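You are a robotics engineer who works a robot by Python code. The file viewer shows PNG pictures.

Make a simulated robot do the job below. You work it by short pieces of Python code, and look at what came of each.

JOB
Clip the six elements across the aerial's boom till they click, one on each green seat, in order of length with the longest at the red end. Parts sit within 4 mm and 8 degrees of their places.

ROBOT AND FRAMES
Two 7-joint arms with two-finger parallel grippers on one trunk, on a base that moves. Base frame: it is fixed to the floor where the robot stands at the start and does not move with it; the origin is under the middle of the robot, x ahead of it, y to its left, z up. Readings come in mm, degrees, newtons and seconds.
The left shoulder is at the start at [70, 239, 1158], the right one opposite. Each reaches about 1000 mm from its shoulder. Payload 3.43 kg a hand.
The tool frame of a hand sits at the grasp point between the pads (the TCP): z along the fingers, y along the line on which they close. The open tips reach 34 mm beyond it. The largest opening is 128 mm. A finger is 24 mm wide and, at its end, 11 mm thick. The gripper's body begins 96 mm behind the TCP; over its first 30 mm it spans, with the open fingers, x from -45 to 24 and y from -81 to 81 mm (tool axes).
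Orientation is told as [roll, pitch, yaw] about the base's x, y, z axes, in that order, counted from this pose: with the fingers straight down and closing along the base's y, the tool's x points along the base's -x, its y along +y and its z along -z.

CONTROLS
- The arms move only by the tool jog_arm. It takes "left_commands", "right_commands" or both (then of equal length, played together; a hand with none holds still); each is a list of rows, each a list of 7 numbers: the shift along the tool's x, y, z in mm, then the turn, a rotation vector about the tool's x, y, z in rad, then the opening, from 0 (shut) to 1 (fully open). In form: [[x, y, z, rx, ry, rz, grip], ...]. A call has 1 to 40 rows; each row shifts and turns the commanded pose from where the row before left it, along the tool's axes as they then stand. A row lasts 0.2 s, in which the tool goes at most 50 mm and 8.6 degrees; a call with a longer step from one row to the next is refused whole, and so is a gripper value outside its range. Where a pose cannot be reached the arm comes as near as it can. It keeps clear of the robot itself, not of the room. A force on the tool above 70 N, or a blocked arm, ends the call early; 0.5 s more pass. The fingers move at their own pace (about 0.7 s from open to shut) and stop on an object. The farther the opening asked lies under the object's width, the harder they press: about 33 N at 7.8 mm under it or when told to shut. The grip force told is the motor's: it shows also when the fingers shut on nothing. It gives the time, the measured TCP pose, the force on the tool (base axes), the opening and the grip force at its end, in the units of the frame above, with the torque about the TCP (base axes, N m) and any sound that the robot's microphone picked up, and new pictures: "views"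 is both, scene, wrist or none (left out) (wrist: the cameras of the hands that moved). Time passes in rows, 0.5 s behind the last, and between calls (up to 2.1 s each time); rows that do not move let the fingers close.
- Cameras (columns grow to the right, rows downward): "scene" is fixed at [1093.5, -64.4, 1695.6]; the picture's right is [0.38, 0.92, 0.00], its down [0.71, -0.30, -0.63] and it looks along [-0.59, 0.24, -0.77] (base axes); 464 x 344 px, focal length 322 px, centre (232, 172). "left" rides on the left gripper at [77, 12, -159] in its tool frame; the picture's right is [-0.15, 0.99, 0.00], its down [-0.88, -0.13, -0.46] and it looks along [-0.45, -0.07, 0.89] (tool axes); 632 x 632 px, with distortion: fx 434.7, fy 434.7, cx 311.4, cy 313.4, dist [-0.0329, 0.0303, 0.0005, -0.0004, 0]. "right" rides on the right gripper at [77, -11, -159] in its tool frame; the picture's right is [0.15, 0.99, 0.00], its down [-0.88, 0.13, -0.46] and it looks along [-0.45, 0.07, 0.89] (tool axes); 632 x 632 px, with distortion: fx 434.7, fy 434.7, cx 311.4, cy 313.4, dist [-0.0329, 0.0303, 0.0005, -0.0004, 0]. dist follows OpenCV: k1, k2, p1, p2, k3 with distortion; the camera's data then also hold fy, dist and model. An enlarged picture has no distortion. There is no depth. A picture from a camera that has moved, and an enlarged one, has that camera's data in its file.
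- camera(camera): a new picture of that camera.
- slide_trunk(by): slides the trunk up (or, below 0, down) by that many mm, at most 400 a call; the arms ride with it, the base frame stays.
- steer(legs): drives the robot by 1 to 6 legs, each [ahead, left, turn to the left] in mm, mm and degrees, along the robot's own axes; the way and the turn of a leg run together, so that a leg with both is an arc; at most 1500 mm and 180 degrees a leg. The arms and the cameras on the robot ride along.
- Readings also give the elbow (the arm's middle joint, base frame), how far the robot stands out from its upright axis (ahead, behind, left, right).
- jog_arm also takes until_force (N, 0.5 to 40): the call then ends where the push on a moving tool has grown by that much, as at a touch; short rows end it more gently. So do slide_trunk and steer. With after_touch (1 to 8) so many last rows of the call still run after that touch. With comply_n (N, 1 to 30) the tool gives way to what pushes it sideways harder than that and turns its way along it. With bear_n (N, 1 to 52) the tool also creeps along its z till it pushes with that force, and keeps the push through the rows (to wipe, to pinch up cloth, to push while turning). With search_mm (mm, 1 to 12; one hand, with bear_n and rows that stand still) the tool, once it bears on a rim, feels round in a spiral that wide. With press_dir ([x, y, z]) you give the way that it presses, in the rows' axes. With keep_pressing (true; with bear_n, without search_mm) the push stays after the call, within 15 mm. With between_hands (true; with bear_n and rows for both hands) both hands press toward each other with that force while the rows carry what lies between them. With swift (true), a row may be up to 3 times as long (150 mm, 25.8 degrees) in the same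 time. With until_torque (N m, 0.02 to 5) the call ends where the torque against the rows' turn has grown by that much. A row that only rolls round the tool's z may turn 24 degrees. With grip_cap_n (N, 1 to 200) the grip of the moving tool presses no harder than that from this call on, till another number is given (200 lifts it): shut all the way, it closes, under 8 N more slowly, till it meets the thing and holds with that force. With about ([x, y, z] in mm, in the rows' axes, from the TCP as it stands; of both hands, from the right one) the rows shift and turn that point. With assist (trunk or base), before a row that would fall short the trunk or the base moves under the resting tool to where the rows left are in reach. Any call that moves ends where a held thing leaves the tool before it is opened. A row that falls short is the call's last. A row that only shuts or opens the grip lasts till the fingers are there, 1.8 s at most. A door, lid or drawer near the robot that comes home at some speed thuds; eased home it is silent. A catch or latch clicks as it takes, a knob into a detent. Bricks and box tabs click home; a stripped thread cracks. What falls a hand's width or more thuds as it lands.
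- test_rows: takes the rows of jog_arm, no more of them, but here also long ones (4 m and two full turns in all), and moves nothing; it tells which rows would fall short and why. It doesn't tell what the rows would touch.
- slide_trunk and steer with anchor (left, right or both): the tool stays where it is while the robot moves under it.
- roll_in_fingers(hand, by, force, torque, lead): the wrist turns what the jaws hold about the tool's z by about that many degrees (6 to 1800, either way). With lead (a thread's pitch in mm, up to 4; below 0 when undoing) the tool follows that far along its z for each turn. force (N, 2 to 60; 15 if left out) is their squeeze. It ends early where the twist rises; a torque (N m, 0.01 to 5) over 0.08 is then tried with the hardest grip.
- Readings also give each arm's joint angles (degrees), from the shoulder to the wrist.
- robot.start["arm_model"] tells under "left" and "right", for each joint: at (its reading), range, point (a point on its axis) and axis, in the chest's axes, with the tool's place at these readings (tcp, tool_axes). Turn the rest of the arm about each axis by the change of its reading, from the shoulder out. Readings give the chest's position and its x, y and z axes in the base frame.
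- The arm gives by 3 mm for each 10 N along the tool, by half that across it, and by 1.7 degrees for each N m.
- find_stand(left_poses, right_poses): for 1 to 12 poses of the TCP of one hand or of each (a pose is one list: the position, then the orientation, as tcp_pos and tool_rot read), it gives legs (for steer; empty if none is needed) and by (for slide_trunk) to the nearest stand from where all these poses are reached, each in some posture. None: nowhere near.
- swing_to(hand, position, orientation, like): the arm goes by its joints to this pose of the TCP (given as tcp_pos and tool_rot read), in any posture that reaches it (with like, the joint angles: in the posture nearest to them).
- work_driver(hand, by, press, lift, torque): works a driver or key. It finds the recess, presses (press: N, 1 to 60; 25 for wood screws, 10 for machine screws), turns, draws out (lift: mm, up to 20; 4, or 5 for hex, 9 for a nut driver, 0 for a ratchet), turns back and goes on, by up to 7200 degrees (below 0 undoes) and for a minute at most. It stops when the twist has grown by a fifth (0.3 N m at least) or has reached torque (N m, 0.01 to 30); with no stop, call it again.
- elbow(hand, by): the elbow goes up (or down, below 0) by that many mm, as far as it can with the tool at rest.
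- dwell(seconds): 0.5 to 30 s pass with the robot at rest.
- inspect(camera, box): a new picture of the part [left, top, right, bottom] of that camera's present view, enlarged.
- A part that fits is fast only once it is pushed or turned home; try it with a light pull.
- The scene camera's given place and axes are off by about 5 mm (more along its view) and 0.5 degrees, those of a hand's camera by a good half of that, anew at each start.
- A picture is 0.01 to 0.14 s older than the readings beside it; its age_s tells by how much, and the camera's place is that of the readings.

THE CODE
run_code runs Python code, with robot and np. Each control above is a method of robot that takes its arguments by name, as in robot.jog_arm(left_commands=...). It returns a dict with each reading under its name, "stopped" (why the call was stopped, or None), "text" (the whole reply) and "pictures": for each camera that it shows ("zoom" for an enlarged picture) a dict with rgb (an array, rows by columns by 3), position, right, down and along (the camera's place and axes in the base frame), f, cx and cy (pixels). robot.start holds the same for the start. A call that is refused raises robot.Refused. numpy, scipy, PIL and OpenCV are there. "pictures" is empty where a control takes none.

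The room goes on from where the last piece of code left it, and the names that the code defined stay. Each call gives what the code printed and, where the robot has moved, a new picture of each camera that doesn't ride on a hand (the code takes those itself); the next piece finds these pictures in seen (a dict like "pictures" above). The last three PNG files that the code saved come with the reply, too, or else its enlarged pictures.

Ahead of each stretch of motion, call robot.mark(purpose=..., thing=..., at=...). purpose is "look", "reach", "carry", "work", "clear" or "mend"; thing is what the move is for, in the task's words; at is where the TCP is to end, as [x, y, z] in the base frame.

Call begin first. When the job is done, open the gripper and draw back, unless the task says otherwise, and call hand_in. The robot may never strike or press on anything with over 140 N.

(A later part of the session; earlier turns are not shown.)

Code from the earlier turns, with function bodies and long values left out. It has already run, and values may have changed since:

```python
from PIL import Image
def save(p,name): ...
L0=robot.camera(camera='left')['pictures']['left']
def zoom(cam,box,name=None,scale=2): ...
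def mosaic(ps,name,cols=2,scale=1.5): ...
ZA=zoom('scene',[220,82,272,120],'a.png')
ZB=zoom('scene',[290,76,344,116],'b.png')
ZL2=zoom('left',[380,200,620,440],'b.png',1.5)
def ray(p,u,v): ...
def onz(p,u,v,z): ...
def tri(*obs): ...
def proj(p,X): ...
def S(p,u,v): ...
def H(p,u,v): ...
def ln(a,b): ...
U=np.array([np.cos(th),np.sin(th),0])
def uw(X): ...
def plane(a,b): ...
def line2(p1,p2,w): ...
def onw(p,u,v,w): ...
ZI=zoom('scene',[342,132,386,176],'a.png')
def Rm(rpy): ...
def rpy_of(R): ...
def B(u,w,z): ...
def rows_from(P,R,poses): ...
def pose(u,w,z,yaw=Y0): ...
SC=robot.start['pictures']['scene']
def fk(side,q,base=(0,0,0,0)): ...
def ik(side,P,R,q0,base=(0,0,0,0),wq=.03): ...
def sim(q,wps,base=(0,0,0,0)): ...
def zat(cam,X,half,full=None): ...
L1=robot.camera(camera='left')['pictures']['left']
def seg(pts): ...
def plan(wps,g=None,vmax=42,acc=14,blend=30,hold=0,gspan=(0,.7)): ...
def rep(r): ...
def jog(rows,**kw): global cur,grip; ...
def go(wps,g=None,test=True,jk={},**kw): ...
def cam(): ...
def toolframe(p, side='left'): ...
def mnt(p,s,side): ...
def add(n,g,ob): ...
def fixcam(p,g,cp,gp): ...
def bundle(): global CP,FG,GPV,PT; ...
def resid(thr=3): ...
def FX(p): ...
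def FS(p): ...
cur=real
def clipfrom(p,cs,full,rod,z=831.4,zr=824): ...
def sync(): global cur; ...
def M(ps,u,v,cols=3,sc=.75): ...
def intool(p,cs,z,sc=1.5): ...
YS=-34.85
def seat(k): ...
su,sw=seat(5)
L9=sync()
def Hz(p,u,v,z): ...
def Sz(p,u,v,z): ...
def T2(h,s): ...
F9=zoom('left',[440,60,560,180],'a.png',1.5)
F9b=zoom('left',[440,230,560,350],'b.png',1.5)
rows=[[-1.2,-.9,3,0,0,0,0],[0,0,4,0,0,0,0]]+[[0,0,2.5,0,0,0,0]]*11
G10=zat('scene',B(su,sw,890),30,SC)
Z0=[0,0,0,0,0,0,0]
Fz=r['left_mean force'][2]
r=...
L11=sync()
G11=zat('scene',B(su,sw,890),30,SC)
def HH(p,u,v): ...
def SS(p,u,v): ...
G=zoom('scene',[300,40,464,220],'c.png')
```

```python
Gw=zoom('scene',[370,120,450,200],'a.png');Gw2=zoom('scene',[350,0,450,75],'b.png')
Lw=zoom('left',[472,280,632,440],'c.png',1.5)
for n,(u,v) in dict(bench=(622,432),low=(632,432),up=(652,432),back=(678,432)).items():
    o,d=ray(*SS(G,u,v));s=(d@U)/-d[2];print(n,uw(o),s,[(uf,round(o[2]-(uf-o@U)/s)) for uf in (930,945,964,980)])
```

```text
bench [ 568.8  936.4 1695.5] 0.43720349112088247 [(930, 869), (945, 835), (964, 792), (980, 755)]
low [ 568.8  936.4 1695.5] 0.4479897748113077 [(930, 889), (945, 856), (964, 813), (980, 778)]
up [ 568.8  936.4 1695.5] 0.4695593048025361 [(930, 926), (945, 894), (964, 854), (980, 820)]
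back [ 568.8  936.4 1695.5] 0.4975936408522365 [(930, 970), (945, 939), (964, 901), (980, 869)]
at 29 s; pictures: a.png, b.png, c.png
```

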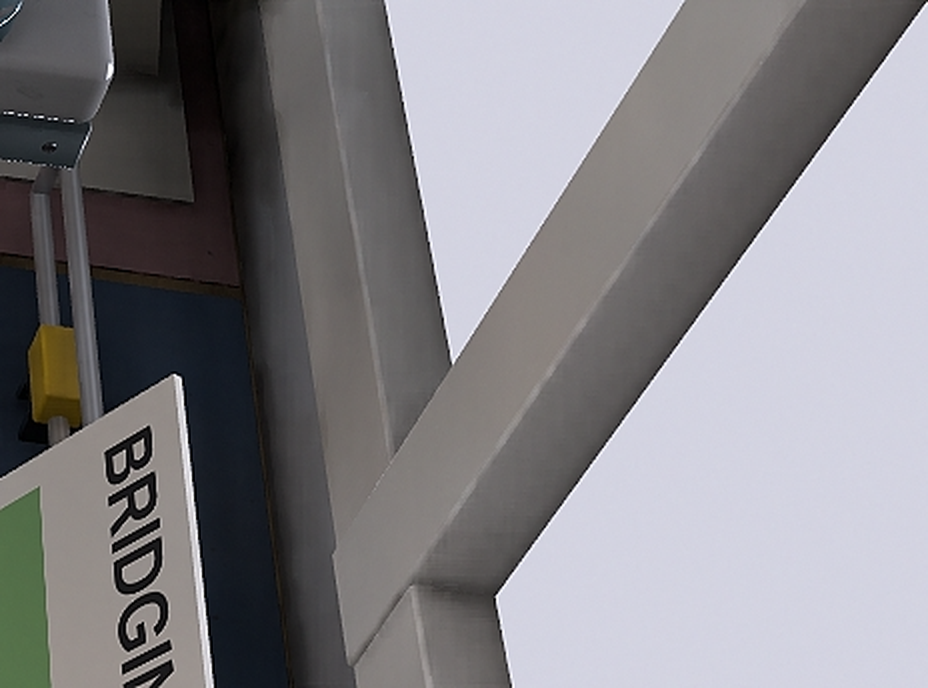

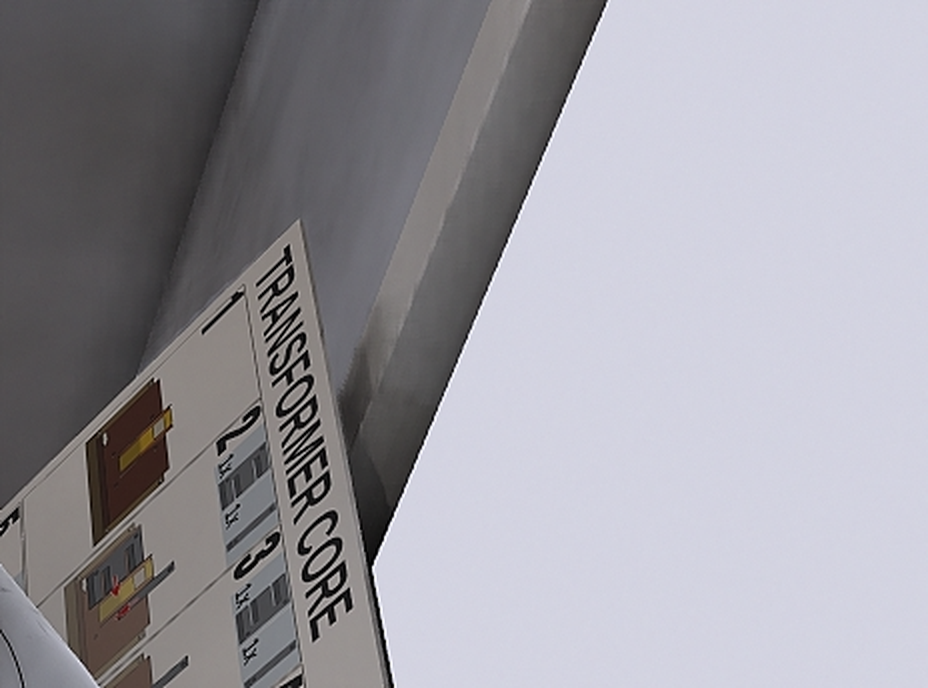

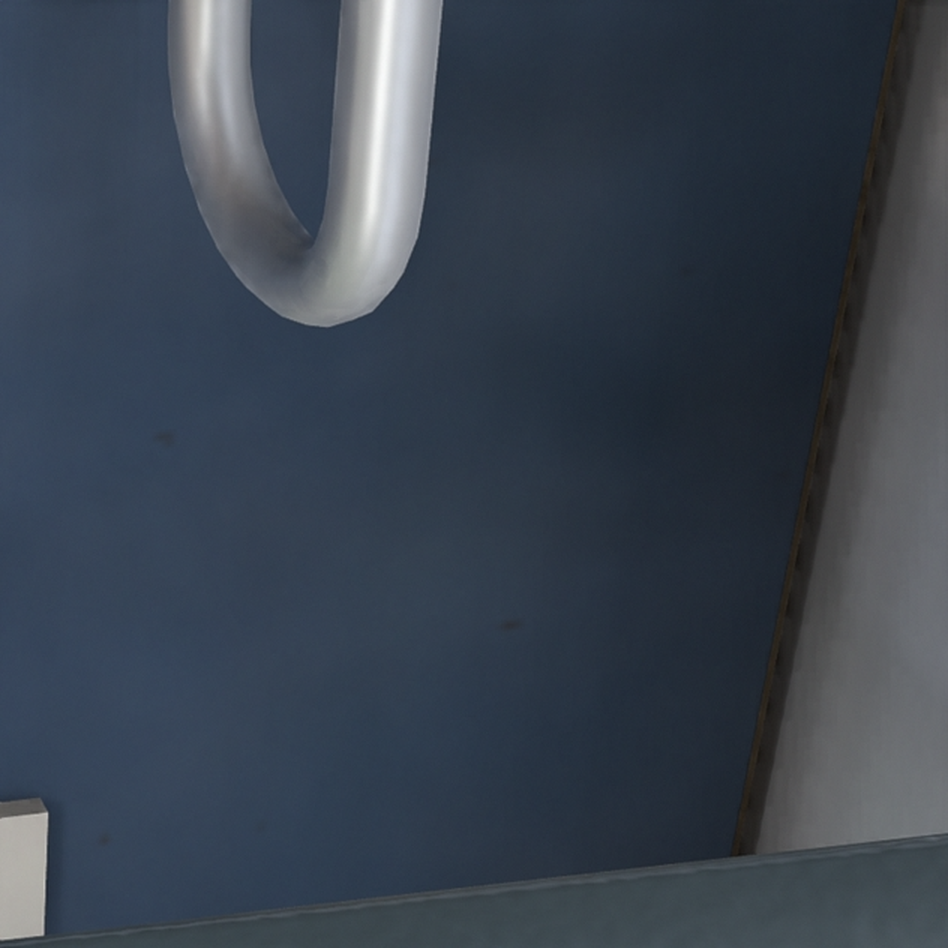

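```python
def slope(p,u,v):
    o,d=ray(p,u,v);return uw(o),(d@U)/-d[2]
for n,(u,v) in dict(bench=(246,300),low=(302,300),up=(367,300),back=(441,300)).items():
    o,s=slope(*SS(Gw,u,v));print(n,s.round(4),[(uf,round(o[2]-(uf-o[0])/s)) for uf in (915,930,945,964,980)])
for uf in (930,):
    for u,v in [(333,553),(353,666),(413,586),(391,460)]:
        o,d=ray(*SS(Gw,u,v));print(uw(o+d*(uf-o@U)/(d@U)))
for p,u,v in [(L0,631,385),(L0,631,330),(L1,631,420),(L9,631,423),(L11,631,423)]:
    o,s=slope(FX(p),u,v);print(o,s,[(uf,round(o[2]-(uf-o[0])/s)) for uf in (915,930,945,964,980)])
Image.fromarray(L0['rgb'][240:440,432:632]).resize((800,800),Image.LANCZOS).save('a.png')
Image.fromarray(L1['rgb'][280:480,432:632]).resize((800,800),Image.LANCZOS).save('b.png')
Gg=zoom('scene',[320,85,390,145],'c.png')
```

```text
bench 0.4393 [(915, 908), (930, 873), (945, 839), (964, 796), (980, 760)]
low 0.466 [(915, 953), (930, 920), (945, 888), (964, 848), (980, 813)]
up 0.497 [(915, 999), (930, 969), (945, 939), (964, 900), (980, 868)]
back 0.5323 [(915, 1045), (930, 1017), (945, 989), (964, 953), (980, 923)]
[930.  259.6 916. ]
[930.  310.8 918.6]
[930.  313.4 967.7]
[930.  258.8 967. ]
[ 562.9    9.  1265.3] 1.1380375990780327 [(915, 956), (930, 943), (945, 930), (964, 913), (980, 899)]
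[ 562.9    9.  1265.3] 1.0062646360567848 [(915, 915), (930, 900), (945, 886), (964, 867), (980, 851)]
[ 475.5   70.7 1265.2] 1.2720930822874064 [(915, 920), (930, 908), (945, 896), (964, 881), (980, 869)]
[ 767.5   82.7 1094.2] 0.8138375561562413 [(915, 913), (930, 895), (945, 876), (964, 853), (980, 833)]
[ 764.3   83.6 1072. ] 0.8195833345603187 [(915, 888), (930, 870), (945, 852), (964, 828), (980, 809)]
at 29 s; pictures: a.png, b.png, c.png
```

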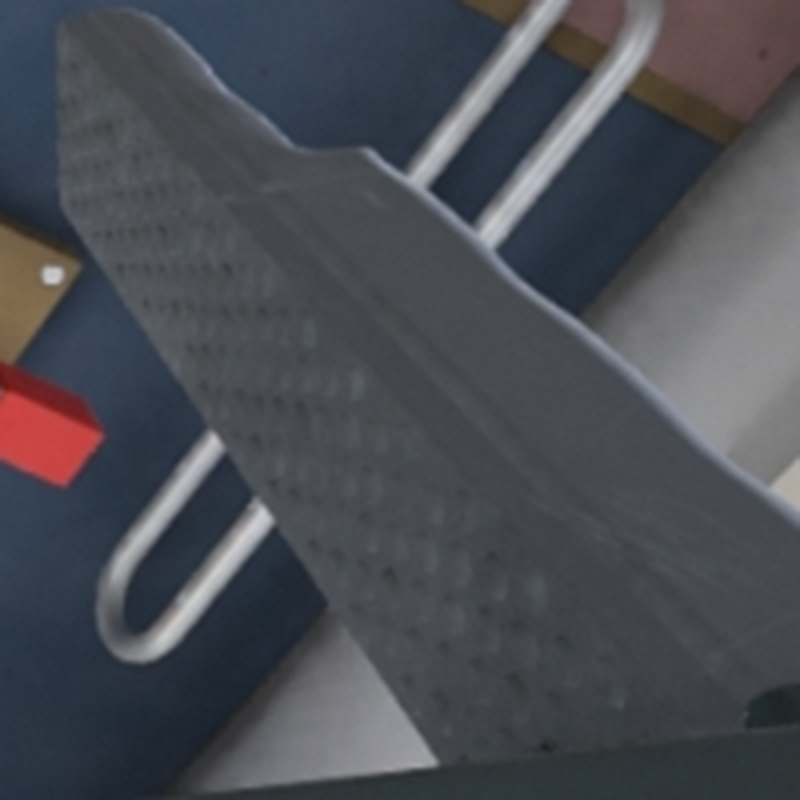

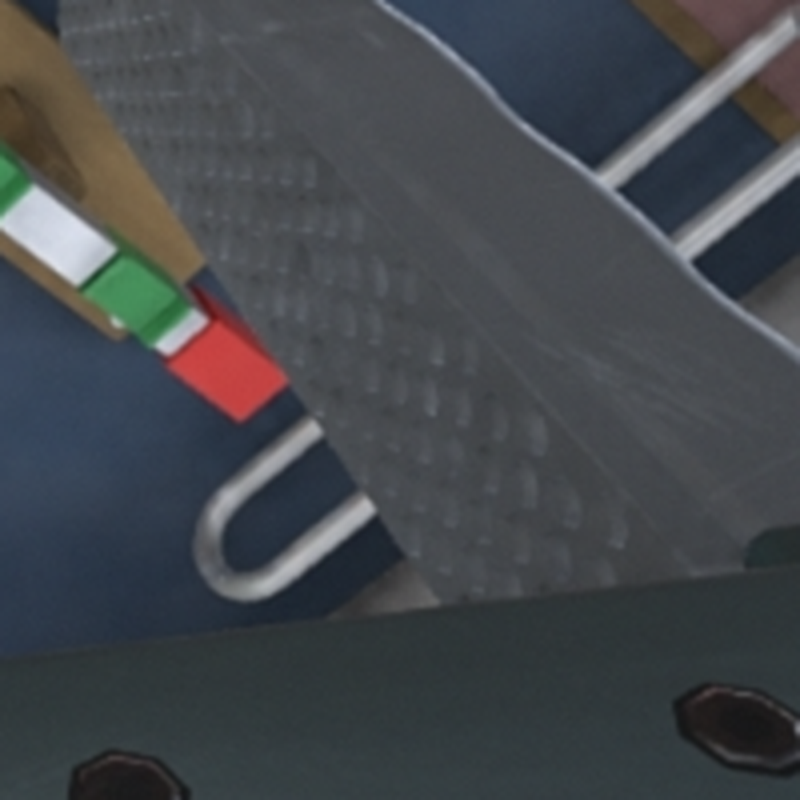

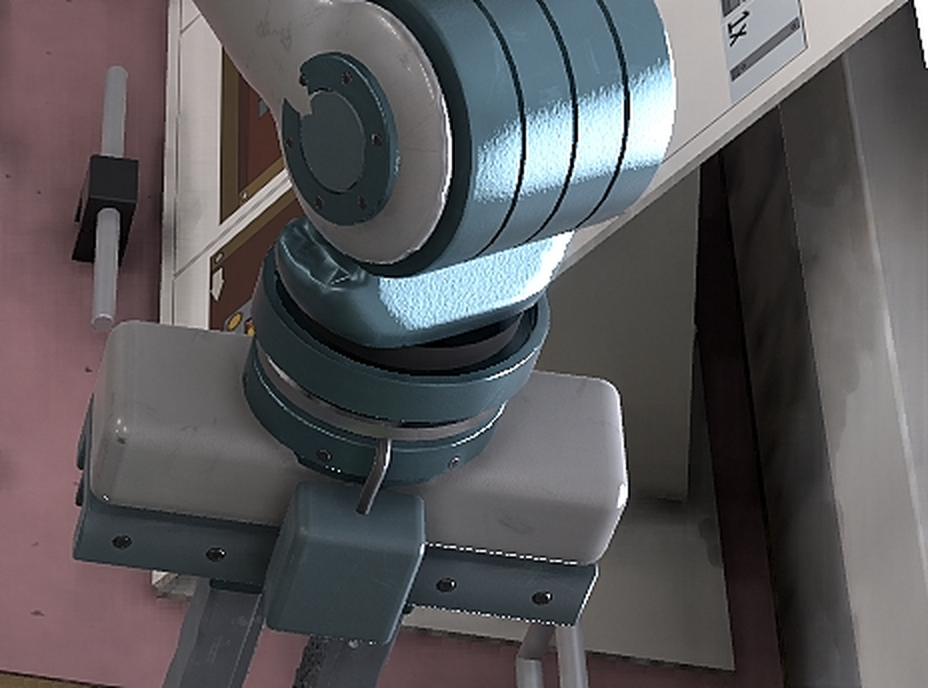

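```python
o,s=slope(FX(L0),628,358);o2,s2=slope(*SS(Gw,302,300))
uf=(o[2]-o2[2]+o[0]/s-o2[0]/s2)/(1/s-1/s2);print('frame',uf,o[2]-(uf-o[0])/s)
print('rail',Sz(Gg,75,558,1012.5),Sz(Gg,585,625,1012.5),'housing',Sz(Gg,628,490,1075),Sz(Gg,100,430,1075))
robot.mark(purpose='clear',thing='longest element',at=[float(x) for x in B(751,164,955)])
g0=44/128
pre=[[0,0,3,0,0,0,0],[0,0,0,0,0,0,g0]]
grip=g0
rows=plan([(751,164,962,YS),(865.5,112,962,-33.8,0,11),(865.5,112,925,-33.8,0,11)],blend=[24,28],hold=1)
print(robot.test_rows(left_commands=pre+rows)['text'])
jog(pre)
robot.mark(purpose='reach',thing='folded element (second longest)',at=[float(x) for x in B(865.5,112,860)])
jog(rows)
L12=sync();save(L12,'l.png');F12=zat('left',B(871,112,839),80,L12);Image.fromarray(F12['rgb']).resize((948,948),Image.LANCZOS).save('a.png')
G12=zoom('scene',[315,110,405,180],'c.png')
```

```text
frame 930.2307902381435 919.9761111996081
rail [ 688.   186.2 1012.5] [ 818.9  185.5 1012.5] housing [ 808.9  204.  1075. ] [ 681.9  207.3 1075. ]
every row is in reach
t 29.5 tcp [751.6 162.1 916.7] [-0.4, -0.3, -34.8] F [ 0.3  0.1 -0.1] T [-0.02 -0.01  0.01] open 43.8 ff 0.1 stop None
   q [111.4, 66.9, -121.8, 82.7, 100.2, -79.2, -34.2] elbow [ 535.6  -97.5 1213.9] {"left joints allow a turn about the tool's z of": [130.0, -210.0]}
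t 31.6 tcp [866.8 111.4 923.9] [10.5, -0.1, -34.1] F [ 0.3  0.2 -0.1] T [ 0.02 -0.03 -0.01] open 43.8 ff 0.1 stop None
   q [108.6, 64.5, -121.6, 64.2, 96.6, -72.3, -47.8] elbow [ 543.4  -77.4 1208.3] {"left joints allow a turn about the tool's z of": [120.0, -220.0]}
   settled [866.2 111.4 924.5] [ 10.4  -0.2 -34. ]
at 32 s; pictures: scene, l.png, a.png, c.png
```

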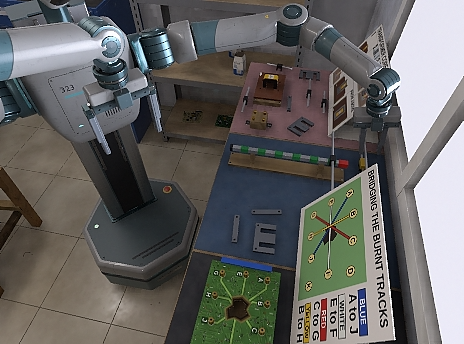

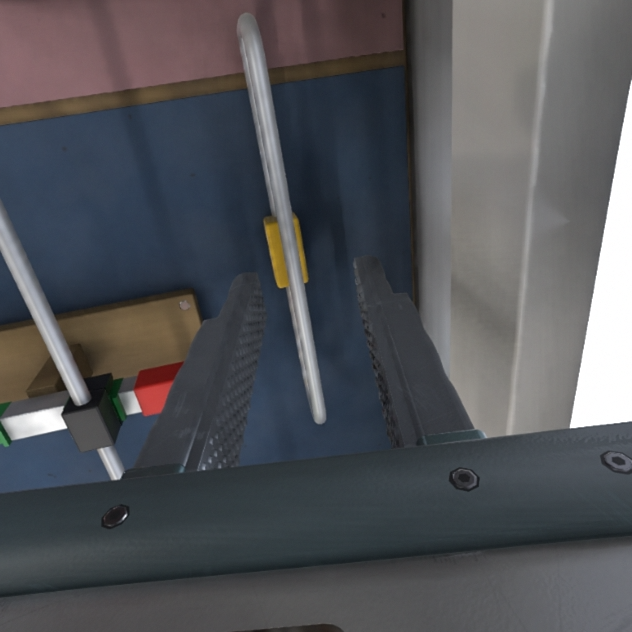

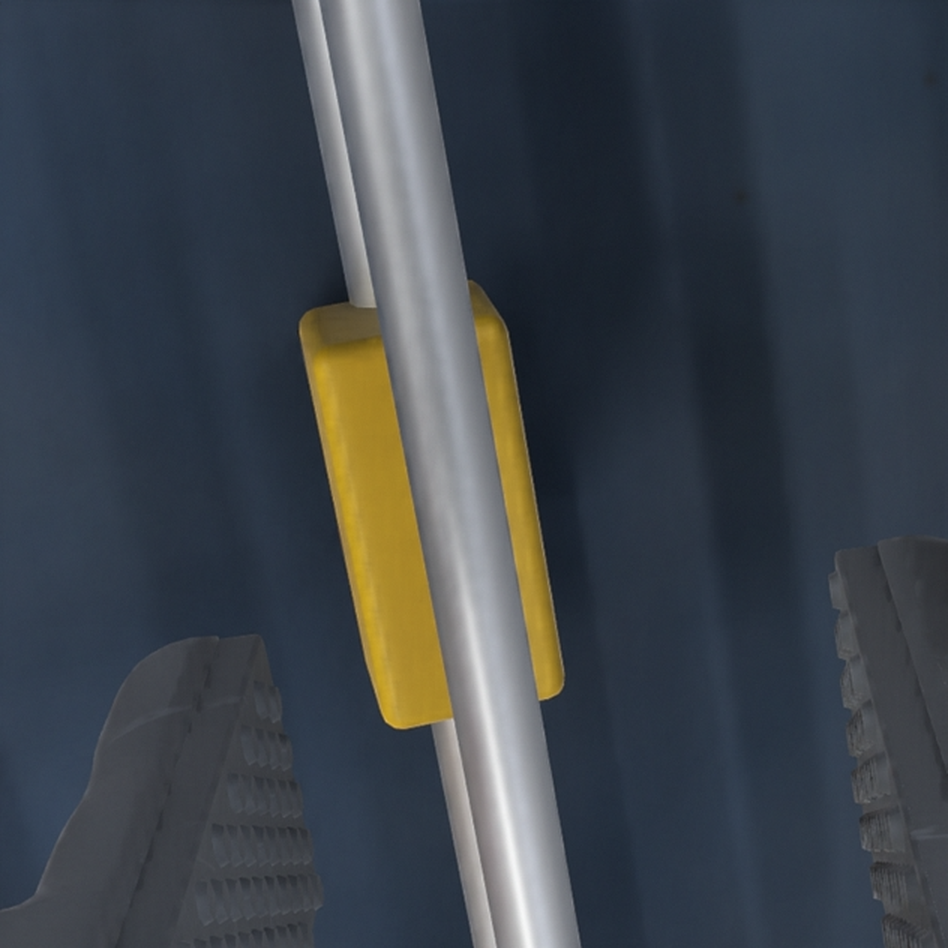

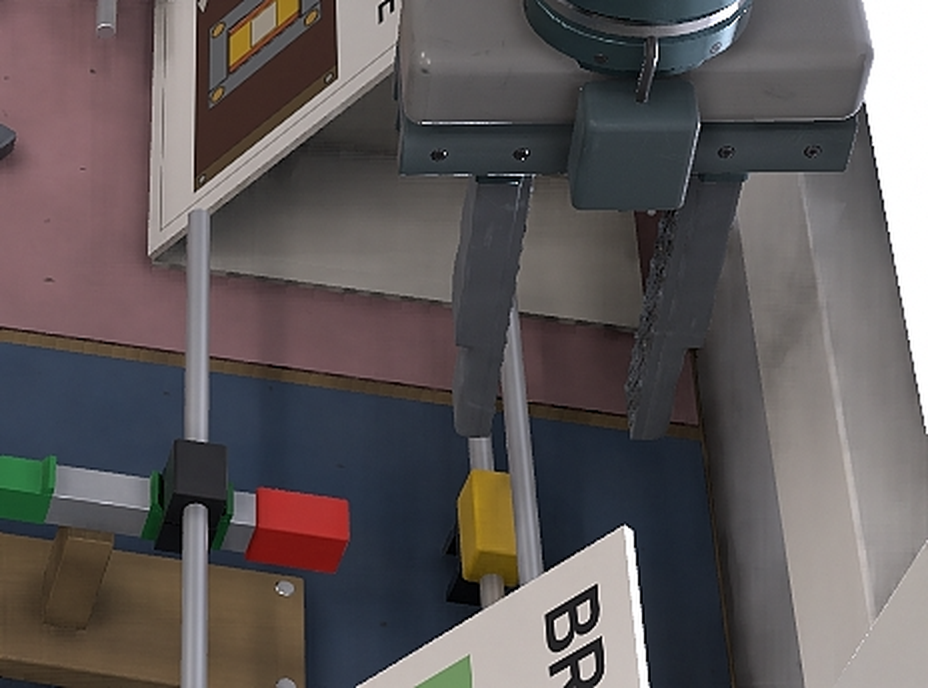

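```python
for (u,v),(a,b) in [((452,200),(302,300)),((532,200),(367,300))]:
    o,s=slope(FX(L12),u,v);o2,s2=slope(*SS(Gw,a,b))
    uf=(o[2]-o2[2]+o[0]/s-o2[0]/s2)/(1/s-1/s2);print('frame',uf,o[2]-(uf-o[0])/s)
c=np.array([Hz(F12,u,v,837.5) for u,v in [(308,345),(507,312),(568,695),(385,732)]]);print(c,c.mean(0))
print('upper',line2(plane(HH(F12,371,0),HH(F12,537,940)),plane(HH(F9,717,0),HH(F9b,612,500)),112))
print(uw(tri(HH(F12,315,347),HH(F9,412,207))[0]),uw(tri(HH(F12,392,724),HH(F9,400,803))[0]))
a=uw(onz(FX(L12),246,13,847));b=uw(onz(FX(L12),321,424,852));print(a,b,np.linalg.norm(a-b))
```

```text
frame 933.3728198643846 913.2342422158866
frame 930.5725363172339 967.6389591416997
[[859.6  91.9 837.5]
 [878.8  92.2 837.5]
 [879.1 132.3 837.5]
 [860.  132.3 837.5]] [869.38 112.18 837.5 ]
upper (array([868.8, 112. , 867.6]), array([  0.9, 100. ,  -0.2]))
[860.5  92.  841.7] [860.9 130.1 842.5]
[868.3  -5.  847. ] [871.  229.4 852. ] 234.46886786948923
at 32 s; pictures: none, as the robot has not moved
```

```python
robot.mark(purpose='reach',thing='folded element (second longest)',at=[float(x) for x in B(866,112,858.5)])
go([(866,112,858.5,-34.15,0,6.5)],acc=8,hold=1)
L13=sync();F13=zoom('left',[220,195,400,375],'a.png',1.5)
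G13=zoom('scene',[330,120,410,180],'c.png')
```

```text
t 33.1 tcp [866.2 111.8 858.4] [6.8, -0.2, -34.0] F [ 0.1  0.2 -0.5] T [-0.01 -0.01  0.04] open 43.8 ff 0.0 stop None
   q [99.2, 62.1, -119.3, 58.1, 100.9, -68.9, -51.8] elbow [ 552.8  -58.1 1178.7] {"left joints allow a turn about the tool's z of": [120.0, -220.0]}
   settled [866.6 110.8 859.3] [  6.7  -0.  -34. ]
at 33 s; pictures: scene, a.png, c.png
```

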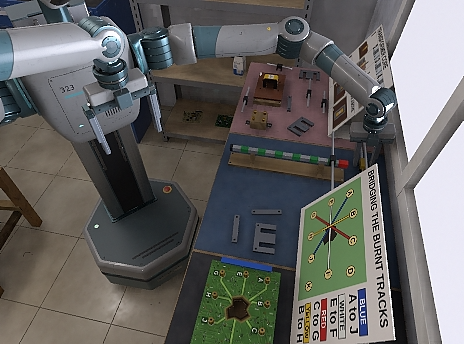

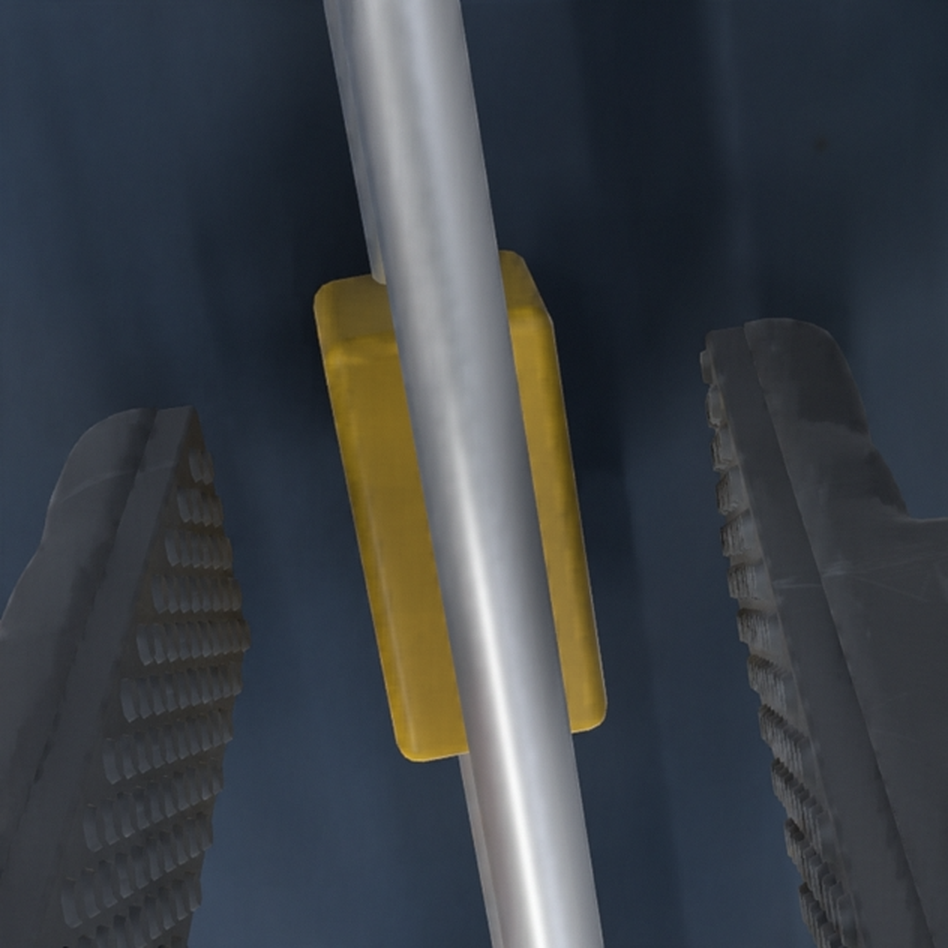

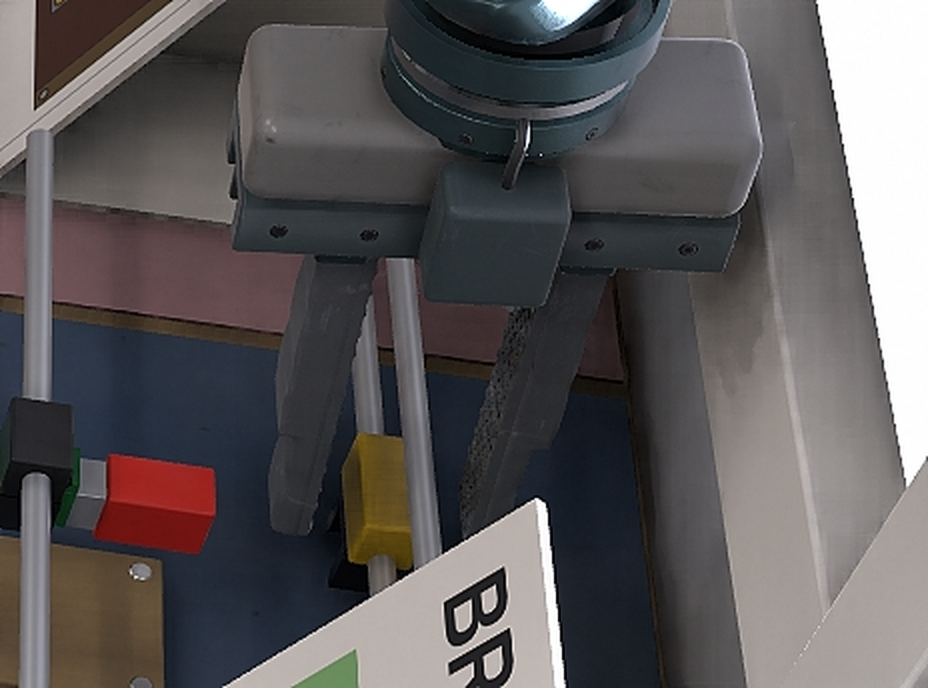

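```python
jog([Z0])
L14=sync();F14=zoom('left',[220,195,400,375],'a.png',1.5);save(L14,'l.png')
G14=zoom('scene',[330,120,410,180],'c.png')
```

```text
t 34.0 tcp [866.3 111.2 858.4] [6.6, -0.2, -34.1] F [-0.6 -0.1 -0.4] T [ 0.01  0.01 -0.01] open 17.8 ff 32.5 stop None
   q [99.9, 61.9, -120.9, 57.9, 102.0, -68.5, -52.2] elbow [ 551.9  -53.7 1179.9] {'left_mean force': [-0.03, 0.08, 0.03], 'right_mean force': [0.01, 0.16, 0.25], "left joints allow a turn about the tool's z of": [120.0, -220.0]}
   settled [866.1 111.  858.6] [  6.6  -0.2 -34.1]
at 34 s; pictures: scene, a.png, l.png, c.png
```

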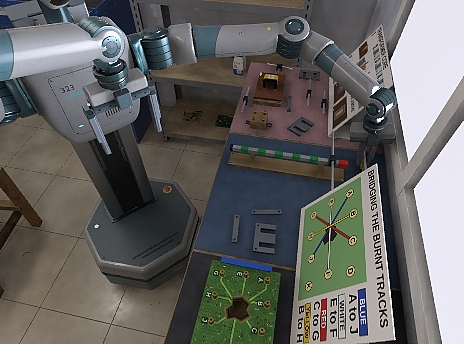

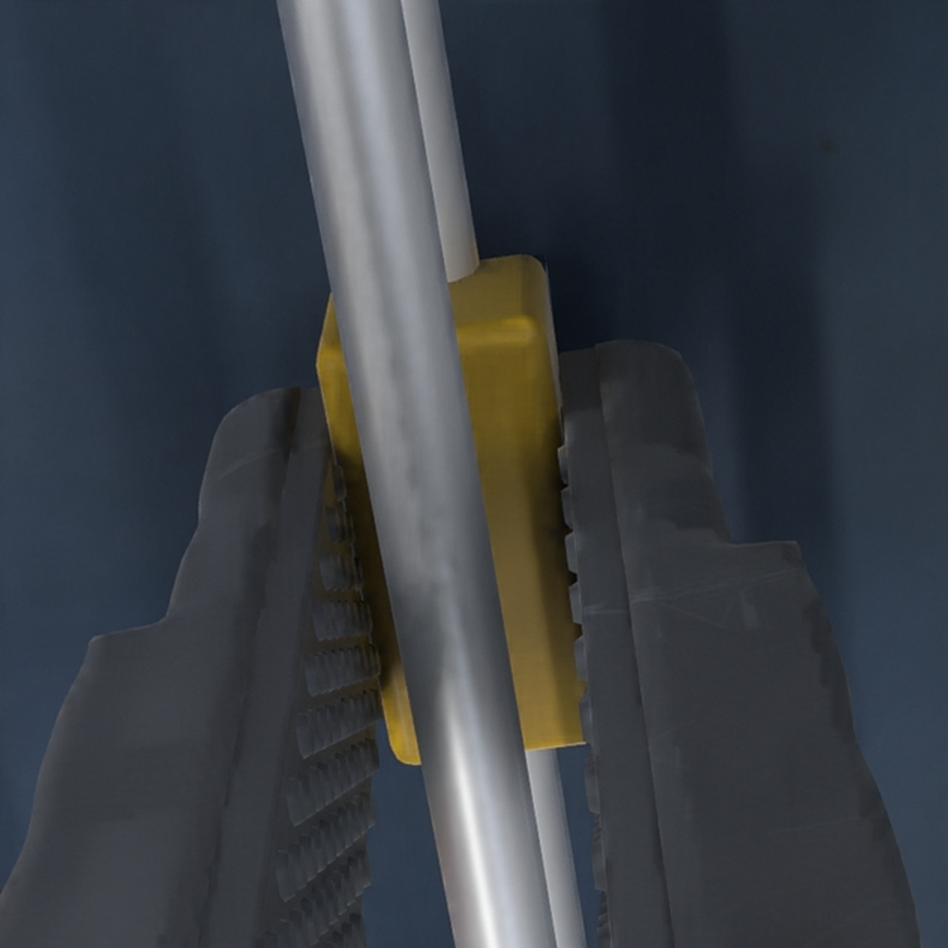

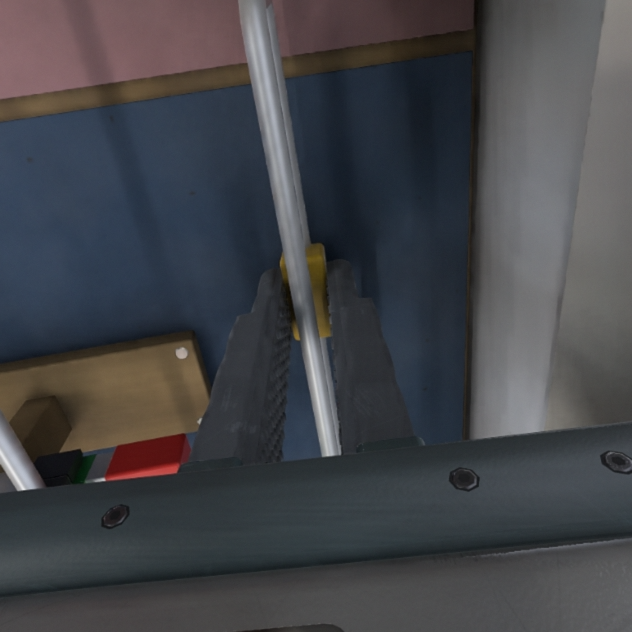

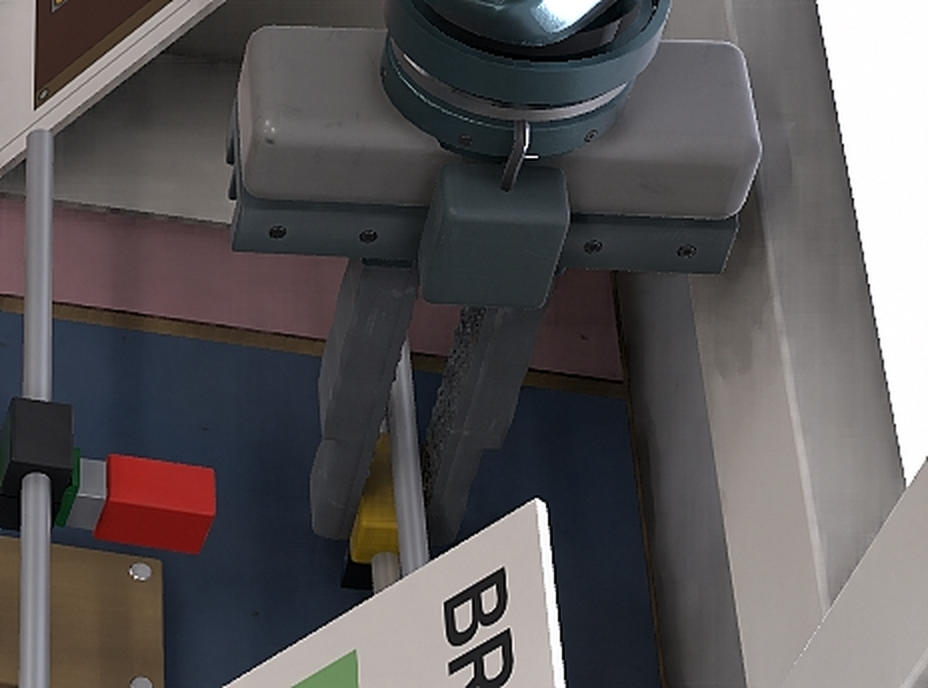

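```python
print(intool(F14,[(338,0),(489,940)],-9.5));c=intool(F14,[(314,358),(548,320),(606,741),(394,768)],20.5);print(c,c.mean(0))
su,sw=seat(4)
robot.mark(purpose='carry',thing='folded element (second longest)',at=[float(x) for x in B(su,sw,918)])
go([(860,114,985,-34.3,0,6),(su,sw+.5,985,YS),(su,sw+.5,943,YS)],blend=[60,35],hold=1)
L15=sync();save(L15,'l.png');F15=zoom('left',[220,175,400,355],'a.png',1.5)
def sview(k,name='c.png'):
    su,sw=seat(k);G=zat('scene',B(su,sw,890),30,SC);Image.fromarray(G['rgb']).resize((928,688),Image.LANCZOS).save(name);return G
G15=sview(4)
```

```text
[[ 51.64  -0.04  -9.5 ]
 [-20.26  -1.19  -9.5 ]]
[[ 17.9   -9.77  20.5 ]
 [ 18.25   9.55  20.5 ]
 [-21.33   9.29  20.5 ]
 [-21.23  -9.76  20.5 ]] [-1.6  -0.17 20.5 ]
t 36.7 tcp [690.8 163.3 941.9] [0.4, 0.1, -35.1] F [ 0.2  0.1 -0.2] T [ 0.02 -0.01 -0.03] open 17.8 ff 32.9 stop None
   q [117.5, 71.5, -122.2, 97.2, 97.1, -82.9, -24.0] elbow [ 519.7 -131.1 1215.5] {"left joints allow a turn about the tool's z of": [140.0, -190.0]}
   settled [691.6 163.8 942.6] [  0.4   0.1 -35. ]
at 37 s; pictures: scene, l.png, a.png, c.png
```

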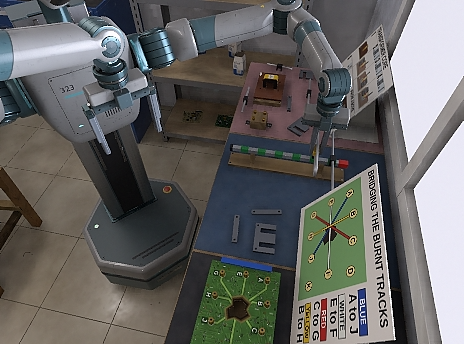

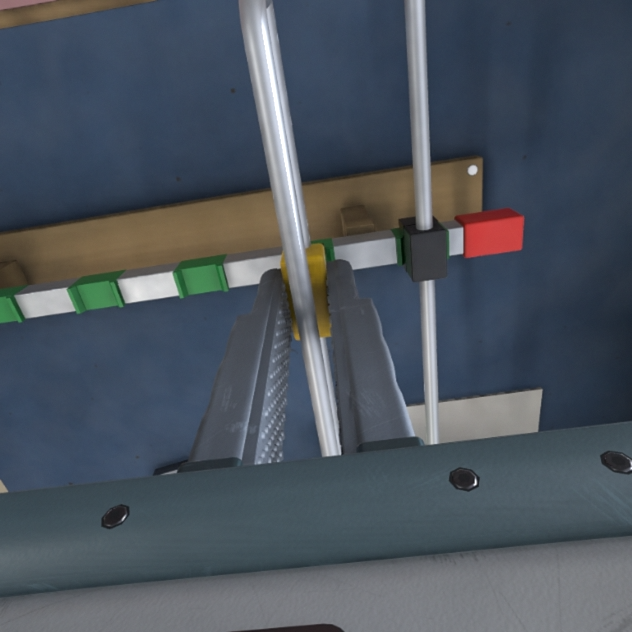

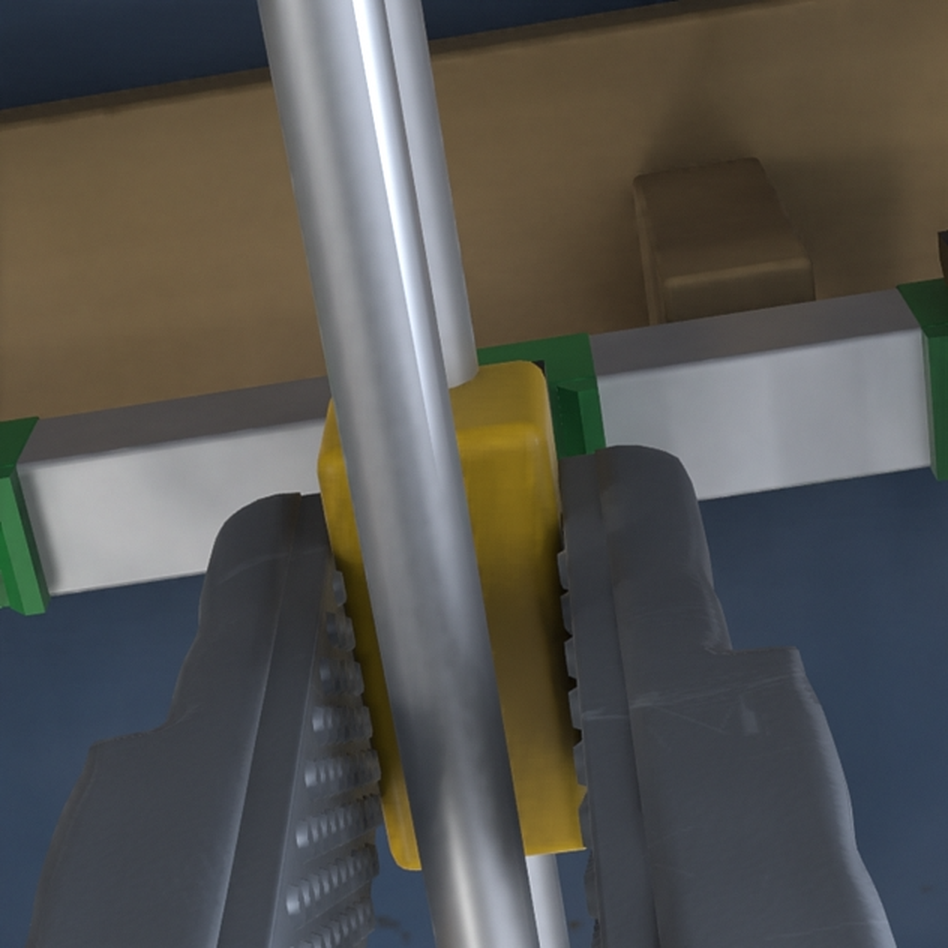

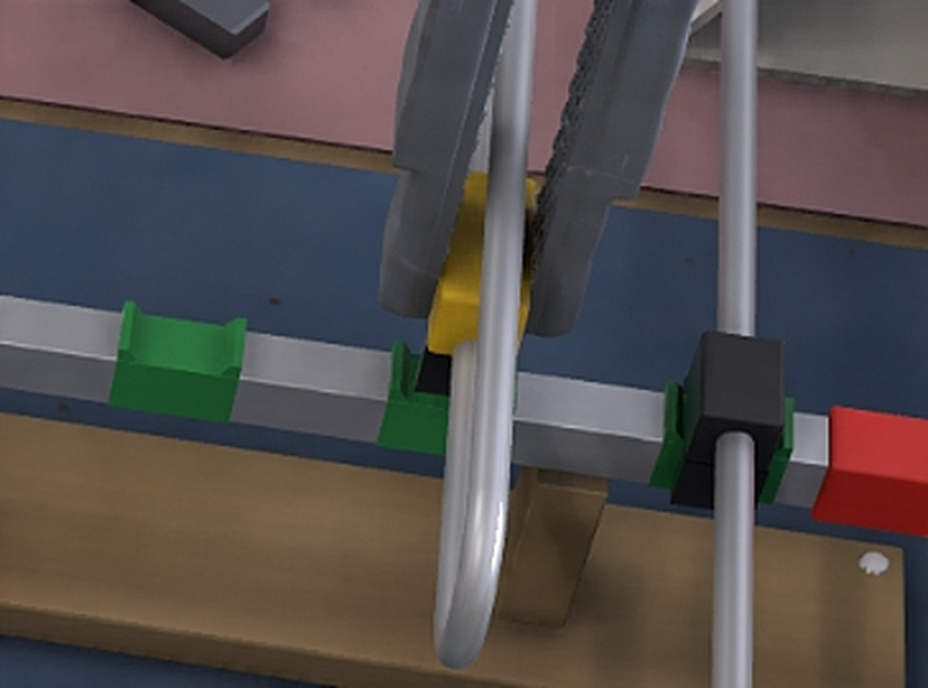

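```python
print('boom',[Hz(F15,u,v,876) for u,v in [(160,446),(180,577),(800,346),(812,482)]],'ridge',Hz(F15,596,386,880),Hz(F15,12,476,880),Hz(F15,47,612,880))
print('foot',Hz(F15,543,360,886),Sz(G15,416,392,886),intool(F15,[(543,360)],56.5))
print('box',np.mean([Hz(F15,u,v,922) for u,v in [(314,463),(548,425),(606,846),(394,873)]],0))
print('scene ridge',Sz(G15,393,342,880),Sz(G15,390,389,880),Sz(G15,247,319,880),Sz(G15,242,366,880))
```

```text
boom [array([661.1, 157.4, 876. ]), array([660.1, 171.9, 876. ]), array([727. , 157.2, 876. ]), array([726.8, 171.9, 876. ])] ridge [706.1 156.8 880. ] [646.4 156.8 880. ] [646.3 172.  880. ]
foot [701.4 151.4 886. ] [683.3 175.7 886. ] [[12.32  9.28 56.5 ]]
box [691.58 165.27 922.  ]
scene ridge [678.4 156.  880. ] [678.5 170.3 880. ] [646.  155.4 880. ] [645.9 169.9 880. ]
at 37 s; pictures: none, as the robot has not moved
```

```python
def press(k,thing,dx,dy,zseat,rot=(0,0,0)):
    su,sw=seat(k);robot.mark(purpose='work',thing=thing,at=[float(x) for x in B(su,sw,zseat)])
    z0=cur['left_tcp_pos'][2];D=z0-zseat+11-7;n=int(np.ceil(D/3))
    r=jog([[dx,dy,3,*rot,0],[0,0,4,0,0,0,0]]+[[0,0,D/n,0,0,0,0]]*n,until_force=35)
    if 'heard' not in r or r['stopped']: print('NO SNAP / STOP');return False
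    defl=r['left_tcp_pos'][2]-(zseat-11);F=r['left_force'][2];d=defl*(F+6)/F;print('defl',defl,'back',d)
    if not 4<d<20: return False
    r=jog([[0,0,-d/4,0,0,0,0]]*4+[Z0]*2);return r['left_mean force'][2]<-2.5
ok=press(4,'folded element (second longest)',0,0.2,918.5);print(ok)
L16=sync();F16=zoom('left',[220,175,400,355],'a.png',1.5);G16=sview(4)
ZB2=zoom('scene',[290,76,344,116],'b.png')
```

```text
t 39.4 tcp [691.7 163.1 918.9] [0.4, 0.0, -35.1] F [ 0.6 -5.8 24.2] T [ 0.09 -0.22  0.  ] open 17.8 ff 33.2 stop None
   q [114.1, 71.2, -122.1, 96.4, 96.2, -79.9, -24.4] elbow [ 524.1 -127.5 1210.1] {"left joints allow a turn about the tool's z of": [140.0, -190.0], 'heard': 'snap'}
defl 11.399999999999977 back 14.226446280991707
t 40.6 tcp [691.7 163.1 918.9] [0.2, -0.1, -35.0] F [ 0.1 -3.4 -3.9] T [-0.15  0.01  0.03] open 17.8 ff 32.6 stop None
   q [114.4, 71.6, -121.7, 97.2, 95.9, -80.5, -23.9] elbow [ 522.4 -126.8 1208.9] {'left_mean force': [-3.12, 1.13, -2.85], 'right_mean force': [-0.1, 0.24, -0.01], "left joints allow a turn about the tool's z of": [140.0, -190.0]}
True
   settled [692.  163.  919.2] [  0.3   0.  -34.9]
at 41 s; pictures: scene, a.png, c.png, b.png
```

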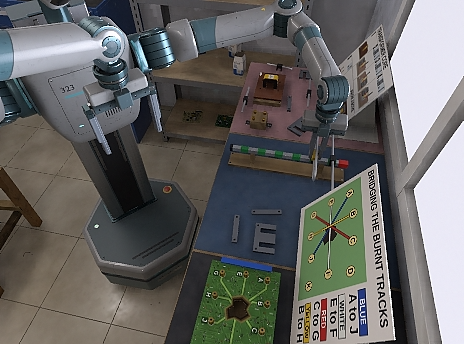

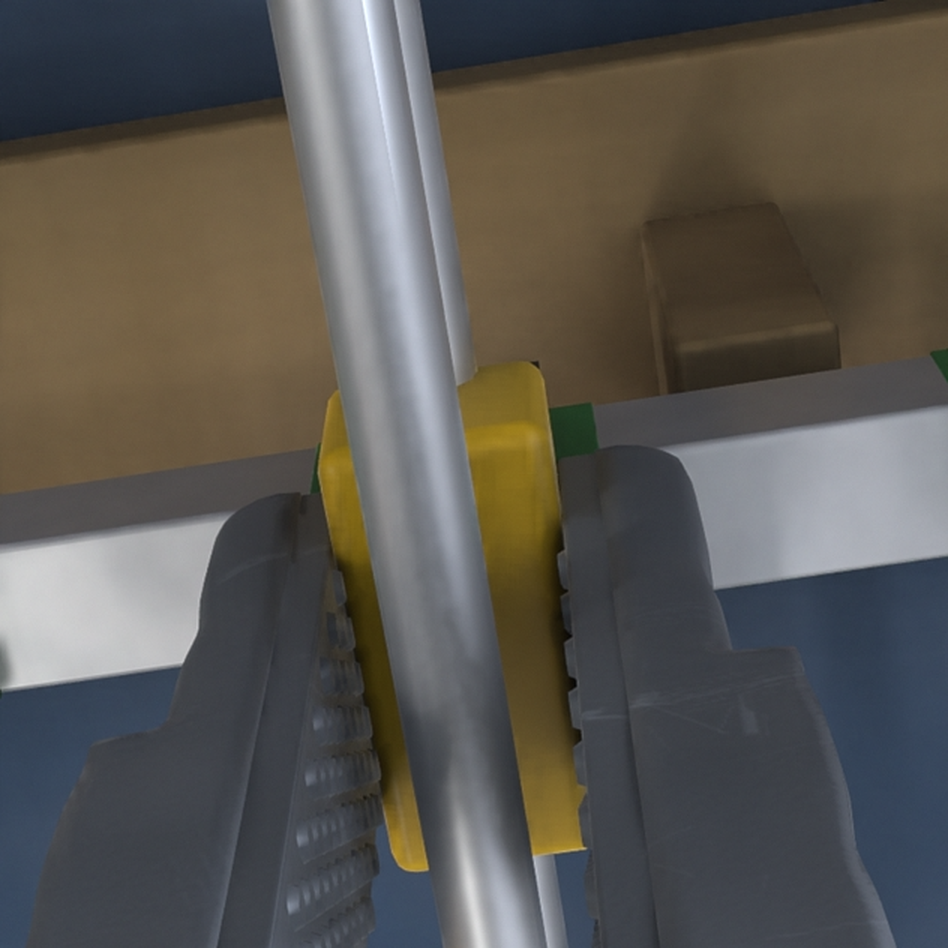

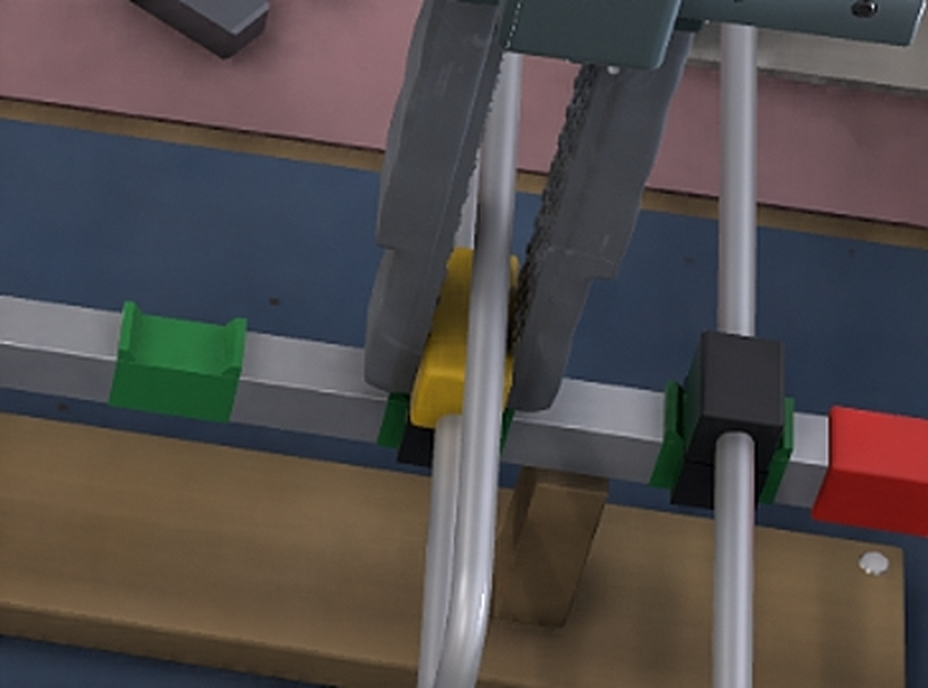

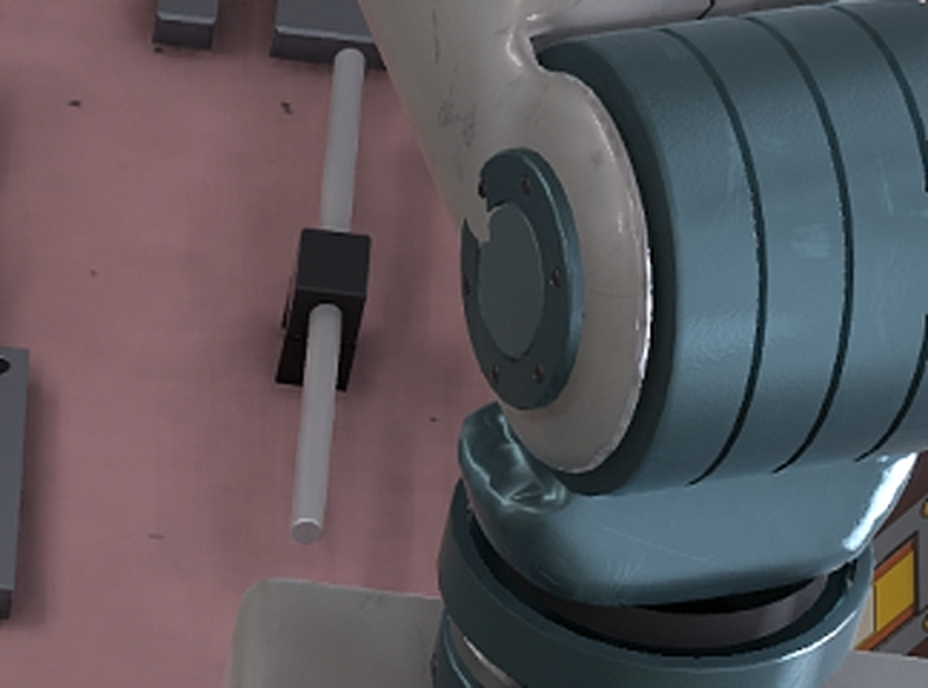

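```python
def fromscene(p,cs,ends):
    c=np.mean([Sz(p,u,v,831.4) for u,v in cs],0);a=onz(*SS(p,*ends[0]),824);b=onz(*SS(p,*ends[1]),824)
    y=np.degrees(np.arctan2(*(b-a)[[1,0]]));print(c,uw((a+b)/2),np.linalg.norm(a-b).round(1),y.round(1));return c,y
cB,yB=fromscene(ZB,[(300,228),(371,235),(367,296),(294,289)],[(349,60),(306,530)])
cC,yC=fromscene(ZB,[(557,387),(630,394),(629,458),(553,451)],[(596,265),(575,640)])
cA,yA=fromscene(ZA,[(435,252),(504,260),(487,324),(415,316)],[(520,97),(392,543)])
def release_and_go(thing,nxt,c,wps,g0=40/128,up=2,**kw):
    global grip
    pre=[[0,0,up,0,0,0,0],[0,0,0,0,0,0,g0]];grip=g0
    rows=plan(wps,hold=1,**kw)
    t=robot.test_rows(left_commands=pre+rows)['text']
    if 'every row' not in t: grip=0;raise RuntimeError(t)
    robot.mark(purpose='clear',thing=thing,at=[float(x) for x in B(*wps[0][:3])])
    jog(pre)
    robot.mark(purpose='reach',thing=nxt,at=[float(x) for x in B(c[0],c[1],856)])
    jog(rows)
def look(c,half=70):
    L=sync();save(L,'l.png');E=zat('left',B(c[0],c[1],831),half,L);save(E,'a.png');return L,E
release_and_go('folded element (second longest)','third longest element',cB,[(692,160,1000,YS),(cB[0],cB[1],960,yB),(cB[0],cB[1],890,yB)],blend=[50,60])
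L17,E17=look(cB)
```

```text
[ 661.88 -272.45  831.4 ] [ 662. -273.  824.] 198.5 -34.8
[ 727.88 -219.8   831.4 ] [ 727.9 -219.9  824. ] 149.6 -35.3
[ 397.43 -172.45  831.4 ] [ 397.1 -173.   824. ] 174.2 -34.8
t 41.5 tcp [690.8 164.5 919.4] [0.2, -0.1, -35.0] F [-0.   0.9 -0.3] T [ 0.02 -0.    0.  ] open 40.0 ff 0.1 stop None
   q [114.2, 71.4, -121.6, 97.0, 96.1, -80.4, -23.9] elbow [ 524.8 -127.8 1209. ] {"left joints allow a turn about the tool's z of": [140.0, -190.0]}
t 45.2 tcp [ 660.4 -270.8  890.9] [-0.1, 0.2, -34.7] F [-0.1 -0.2 -0.1] T [0.01 0.   0.  ] open 40.0 ff 0.1 stop None
   q [105.1, 112.4, -100.7, 84.4, 83.8, -92.5, -74.3] elbow [ 325.4 -329.2 1118. ] {"left joints allow a turn about the tool's z of": [90.0, -250.0]}
   settled [ 662.2 -270.3  890.8] [  0.    0.1 -34.7]
at 45 s; pictures: scene, l.png, a.png
```

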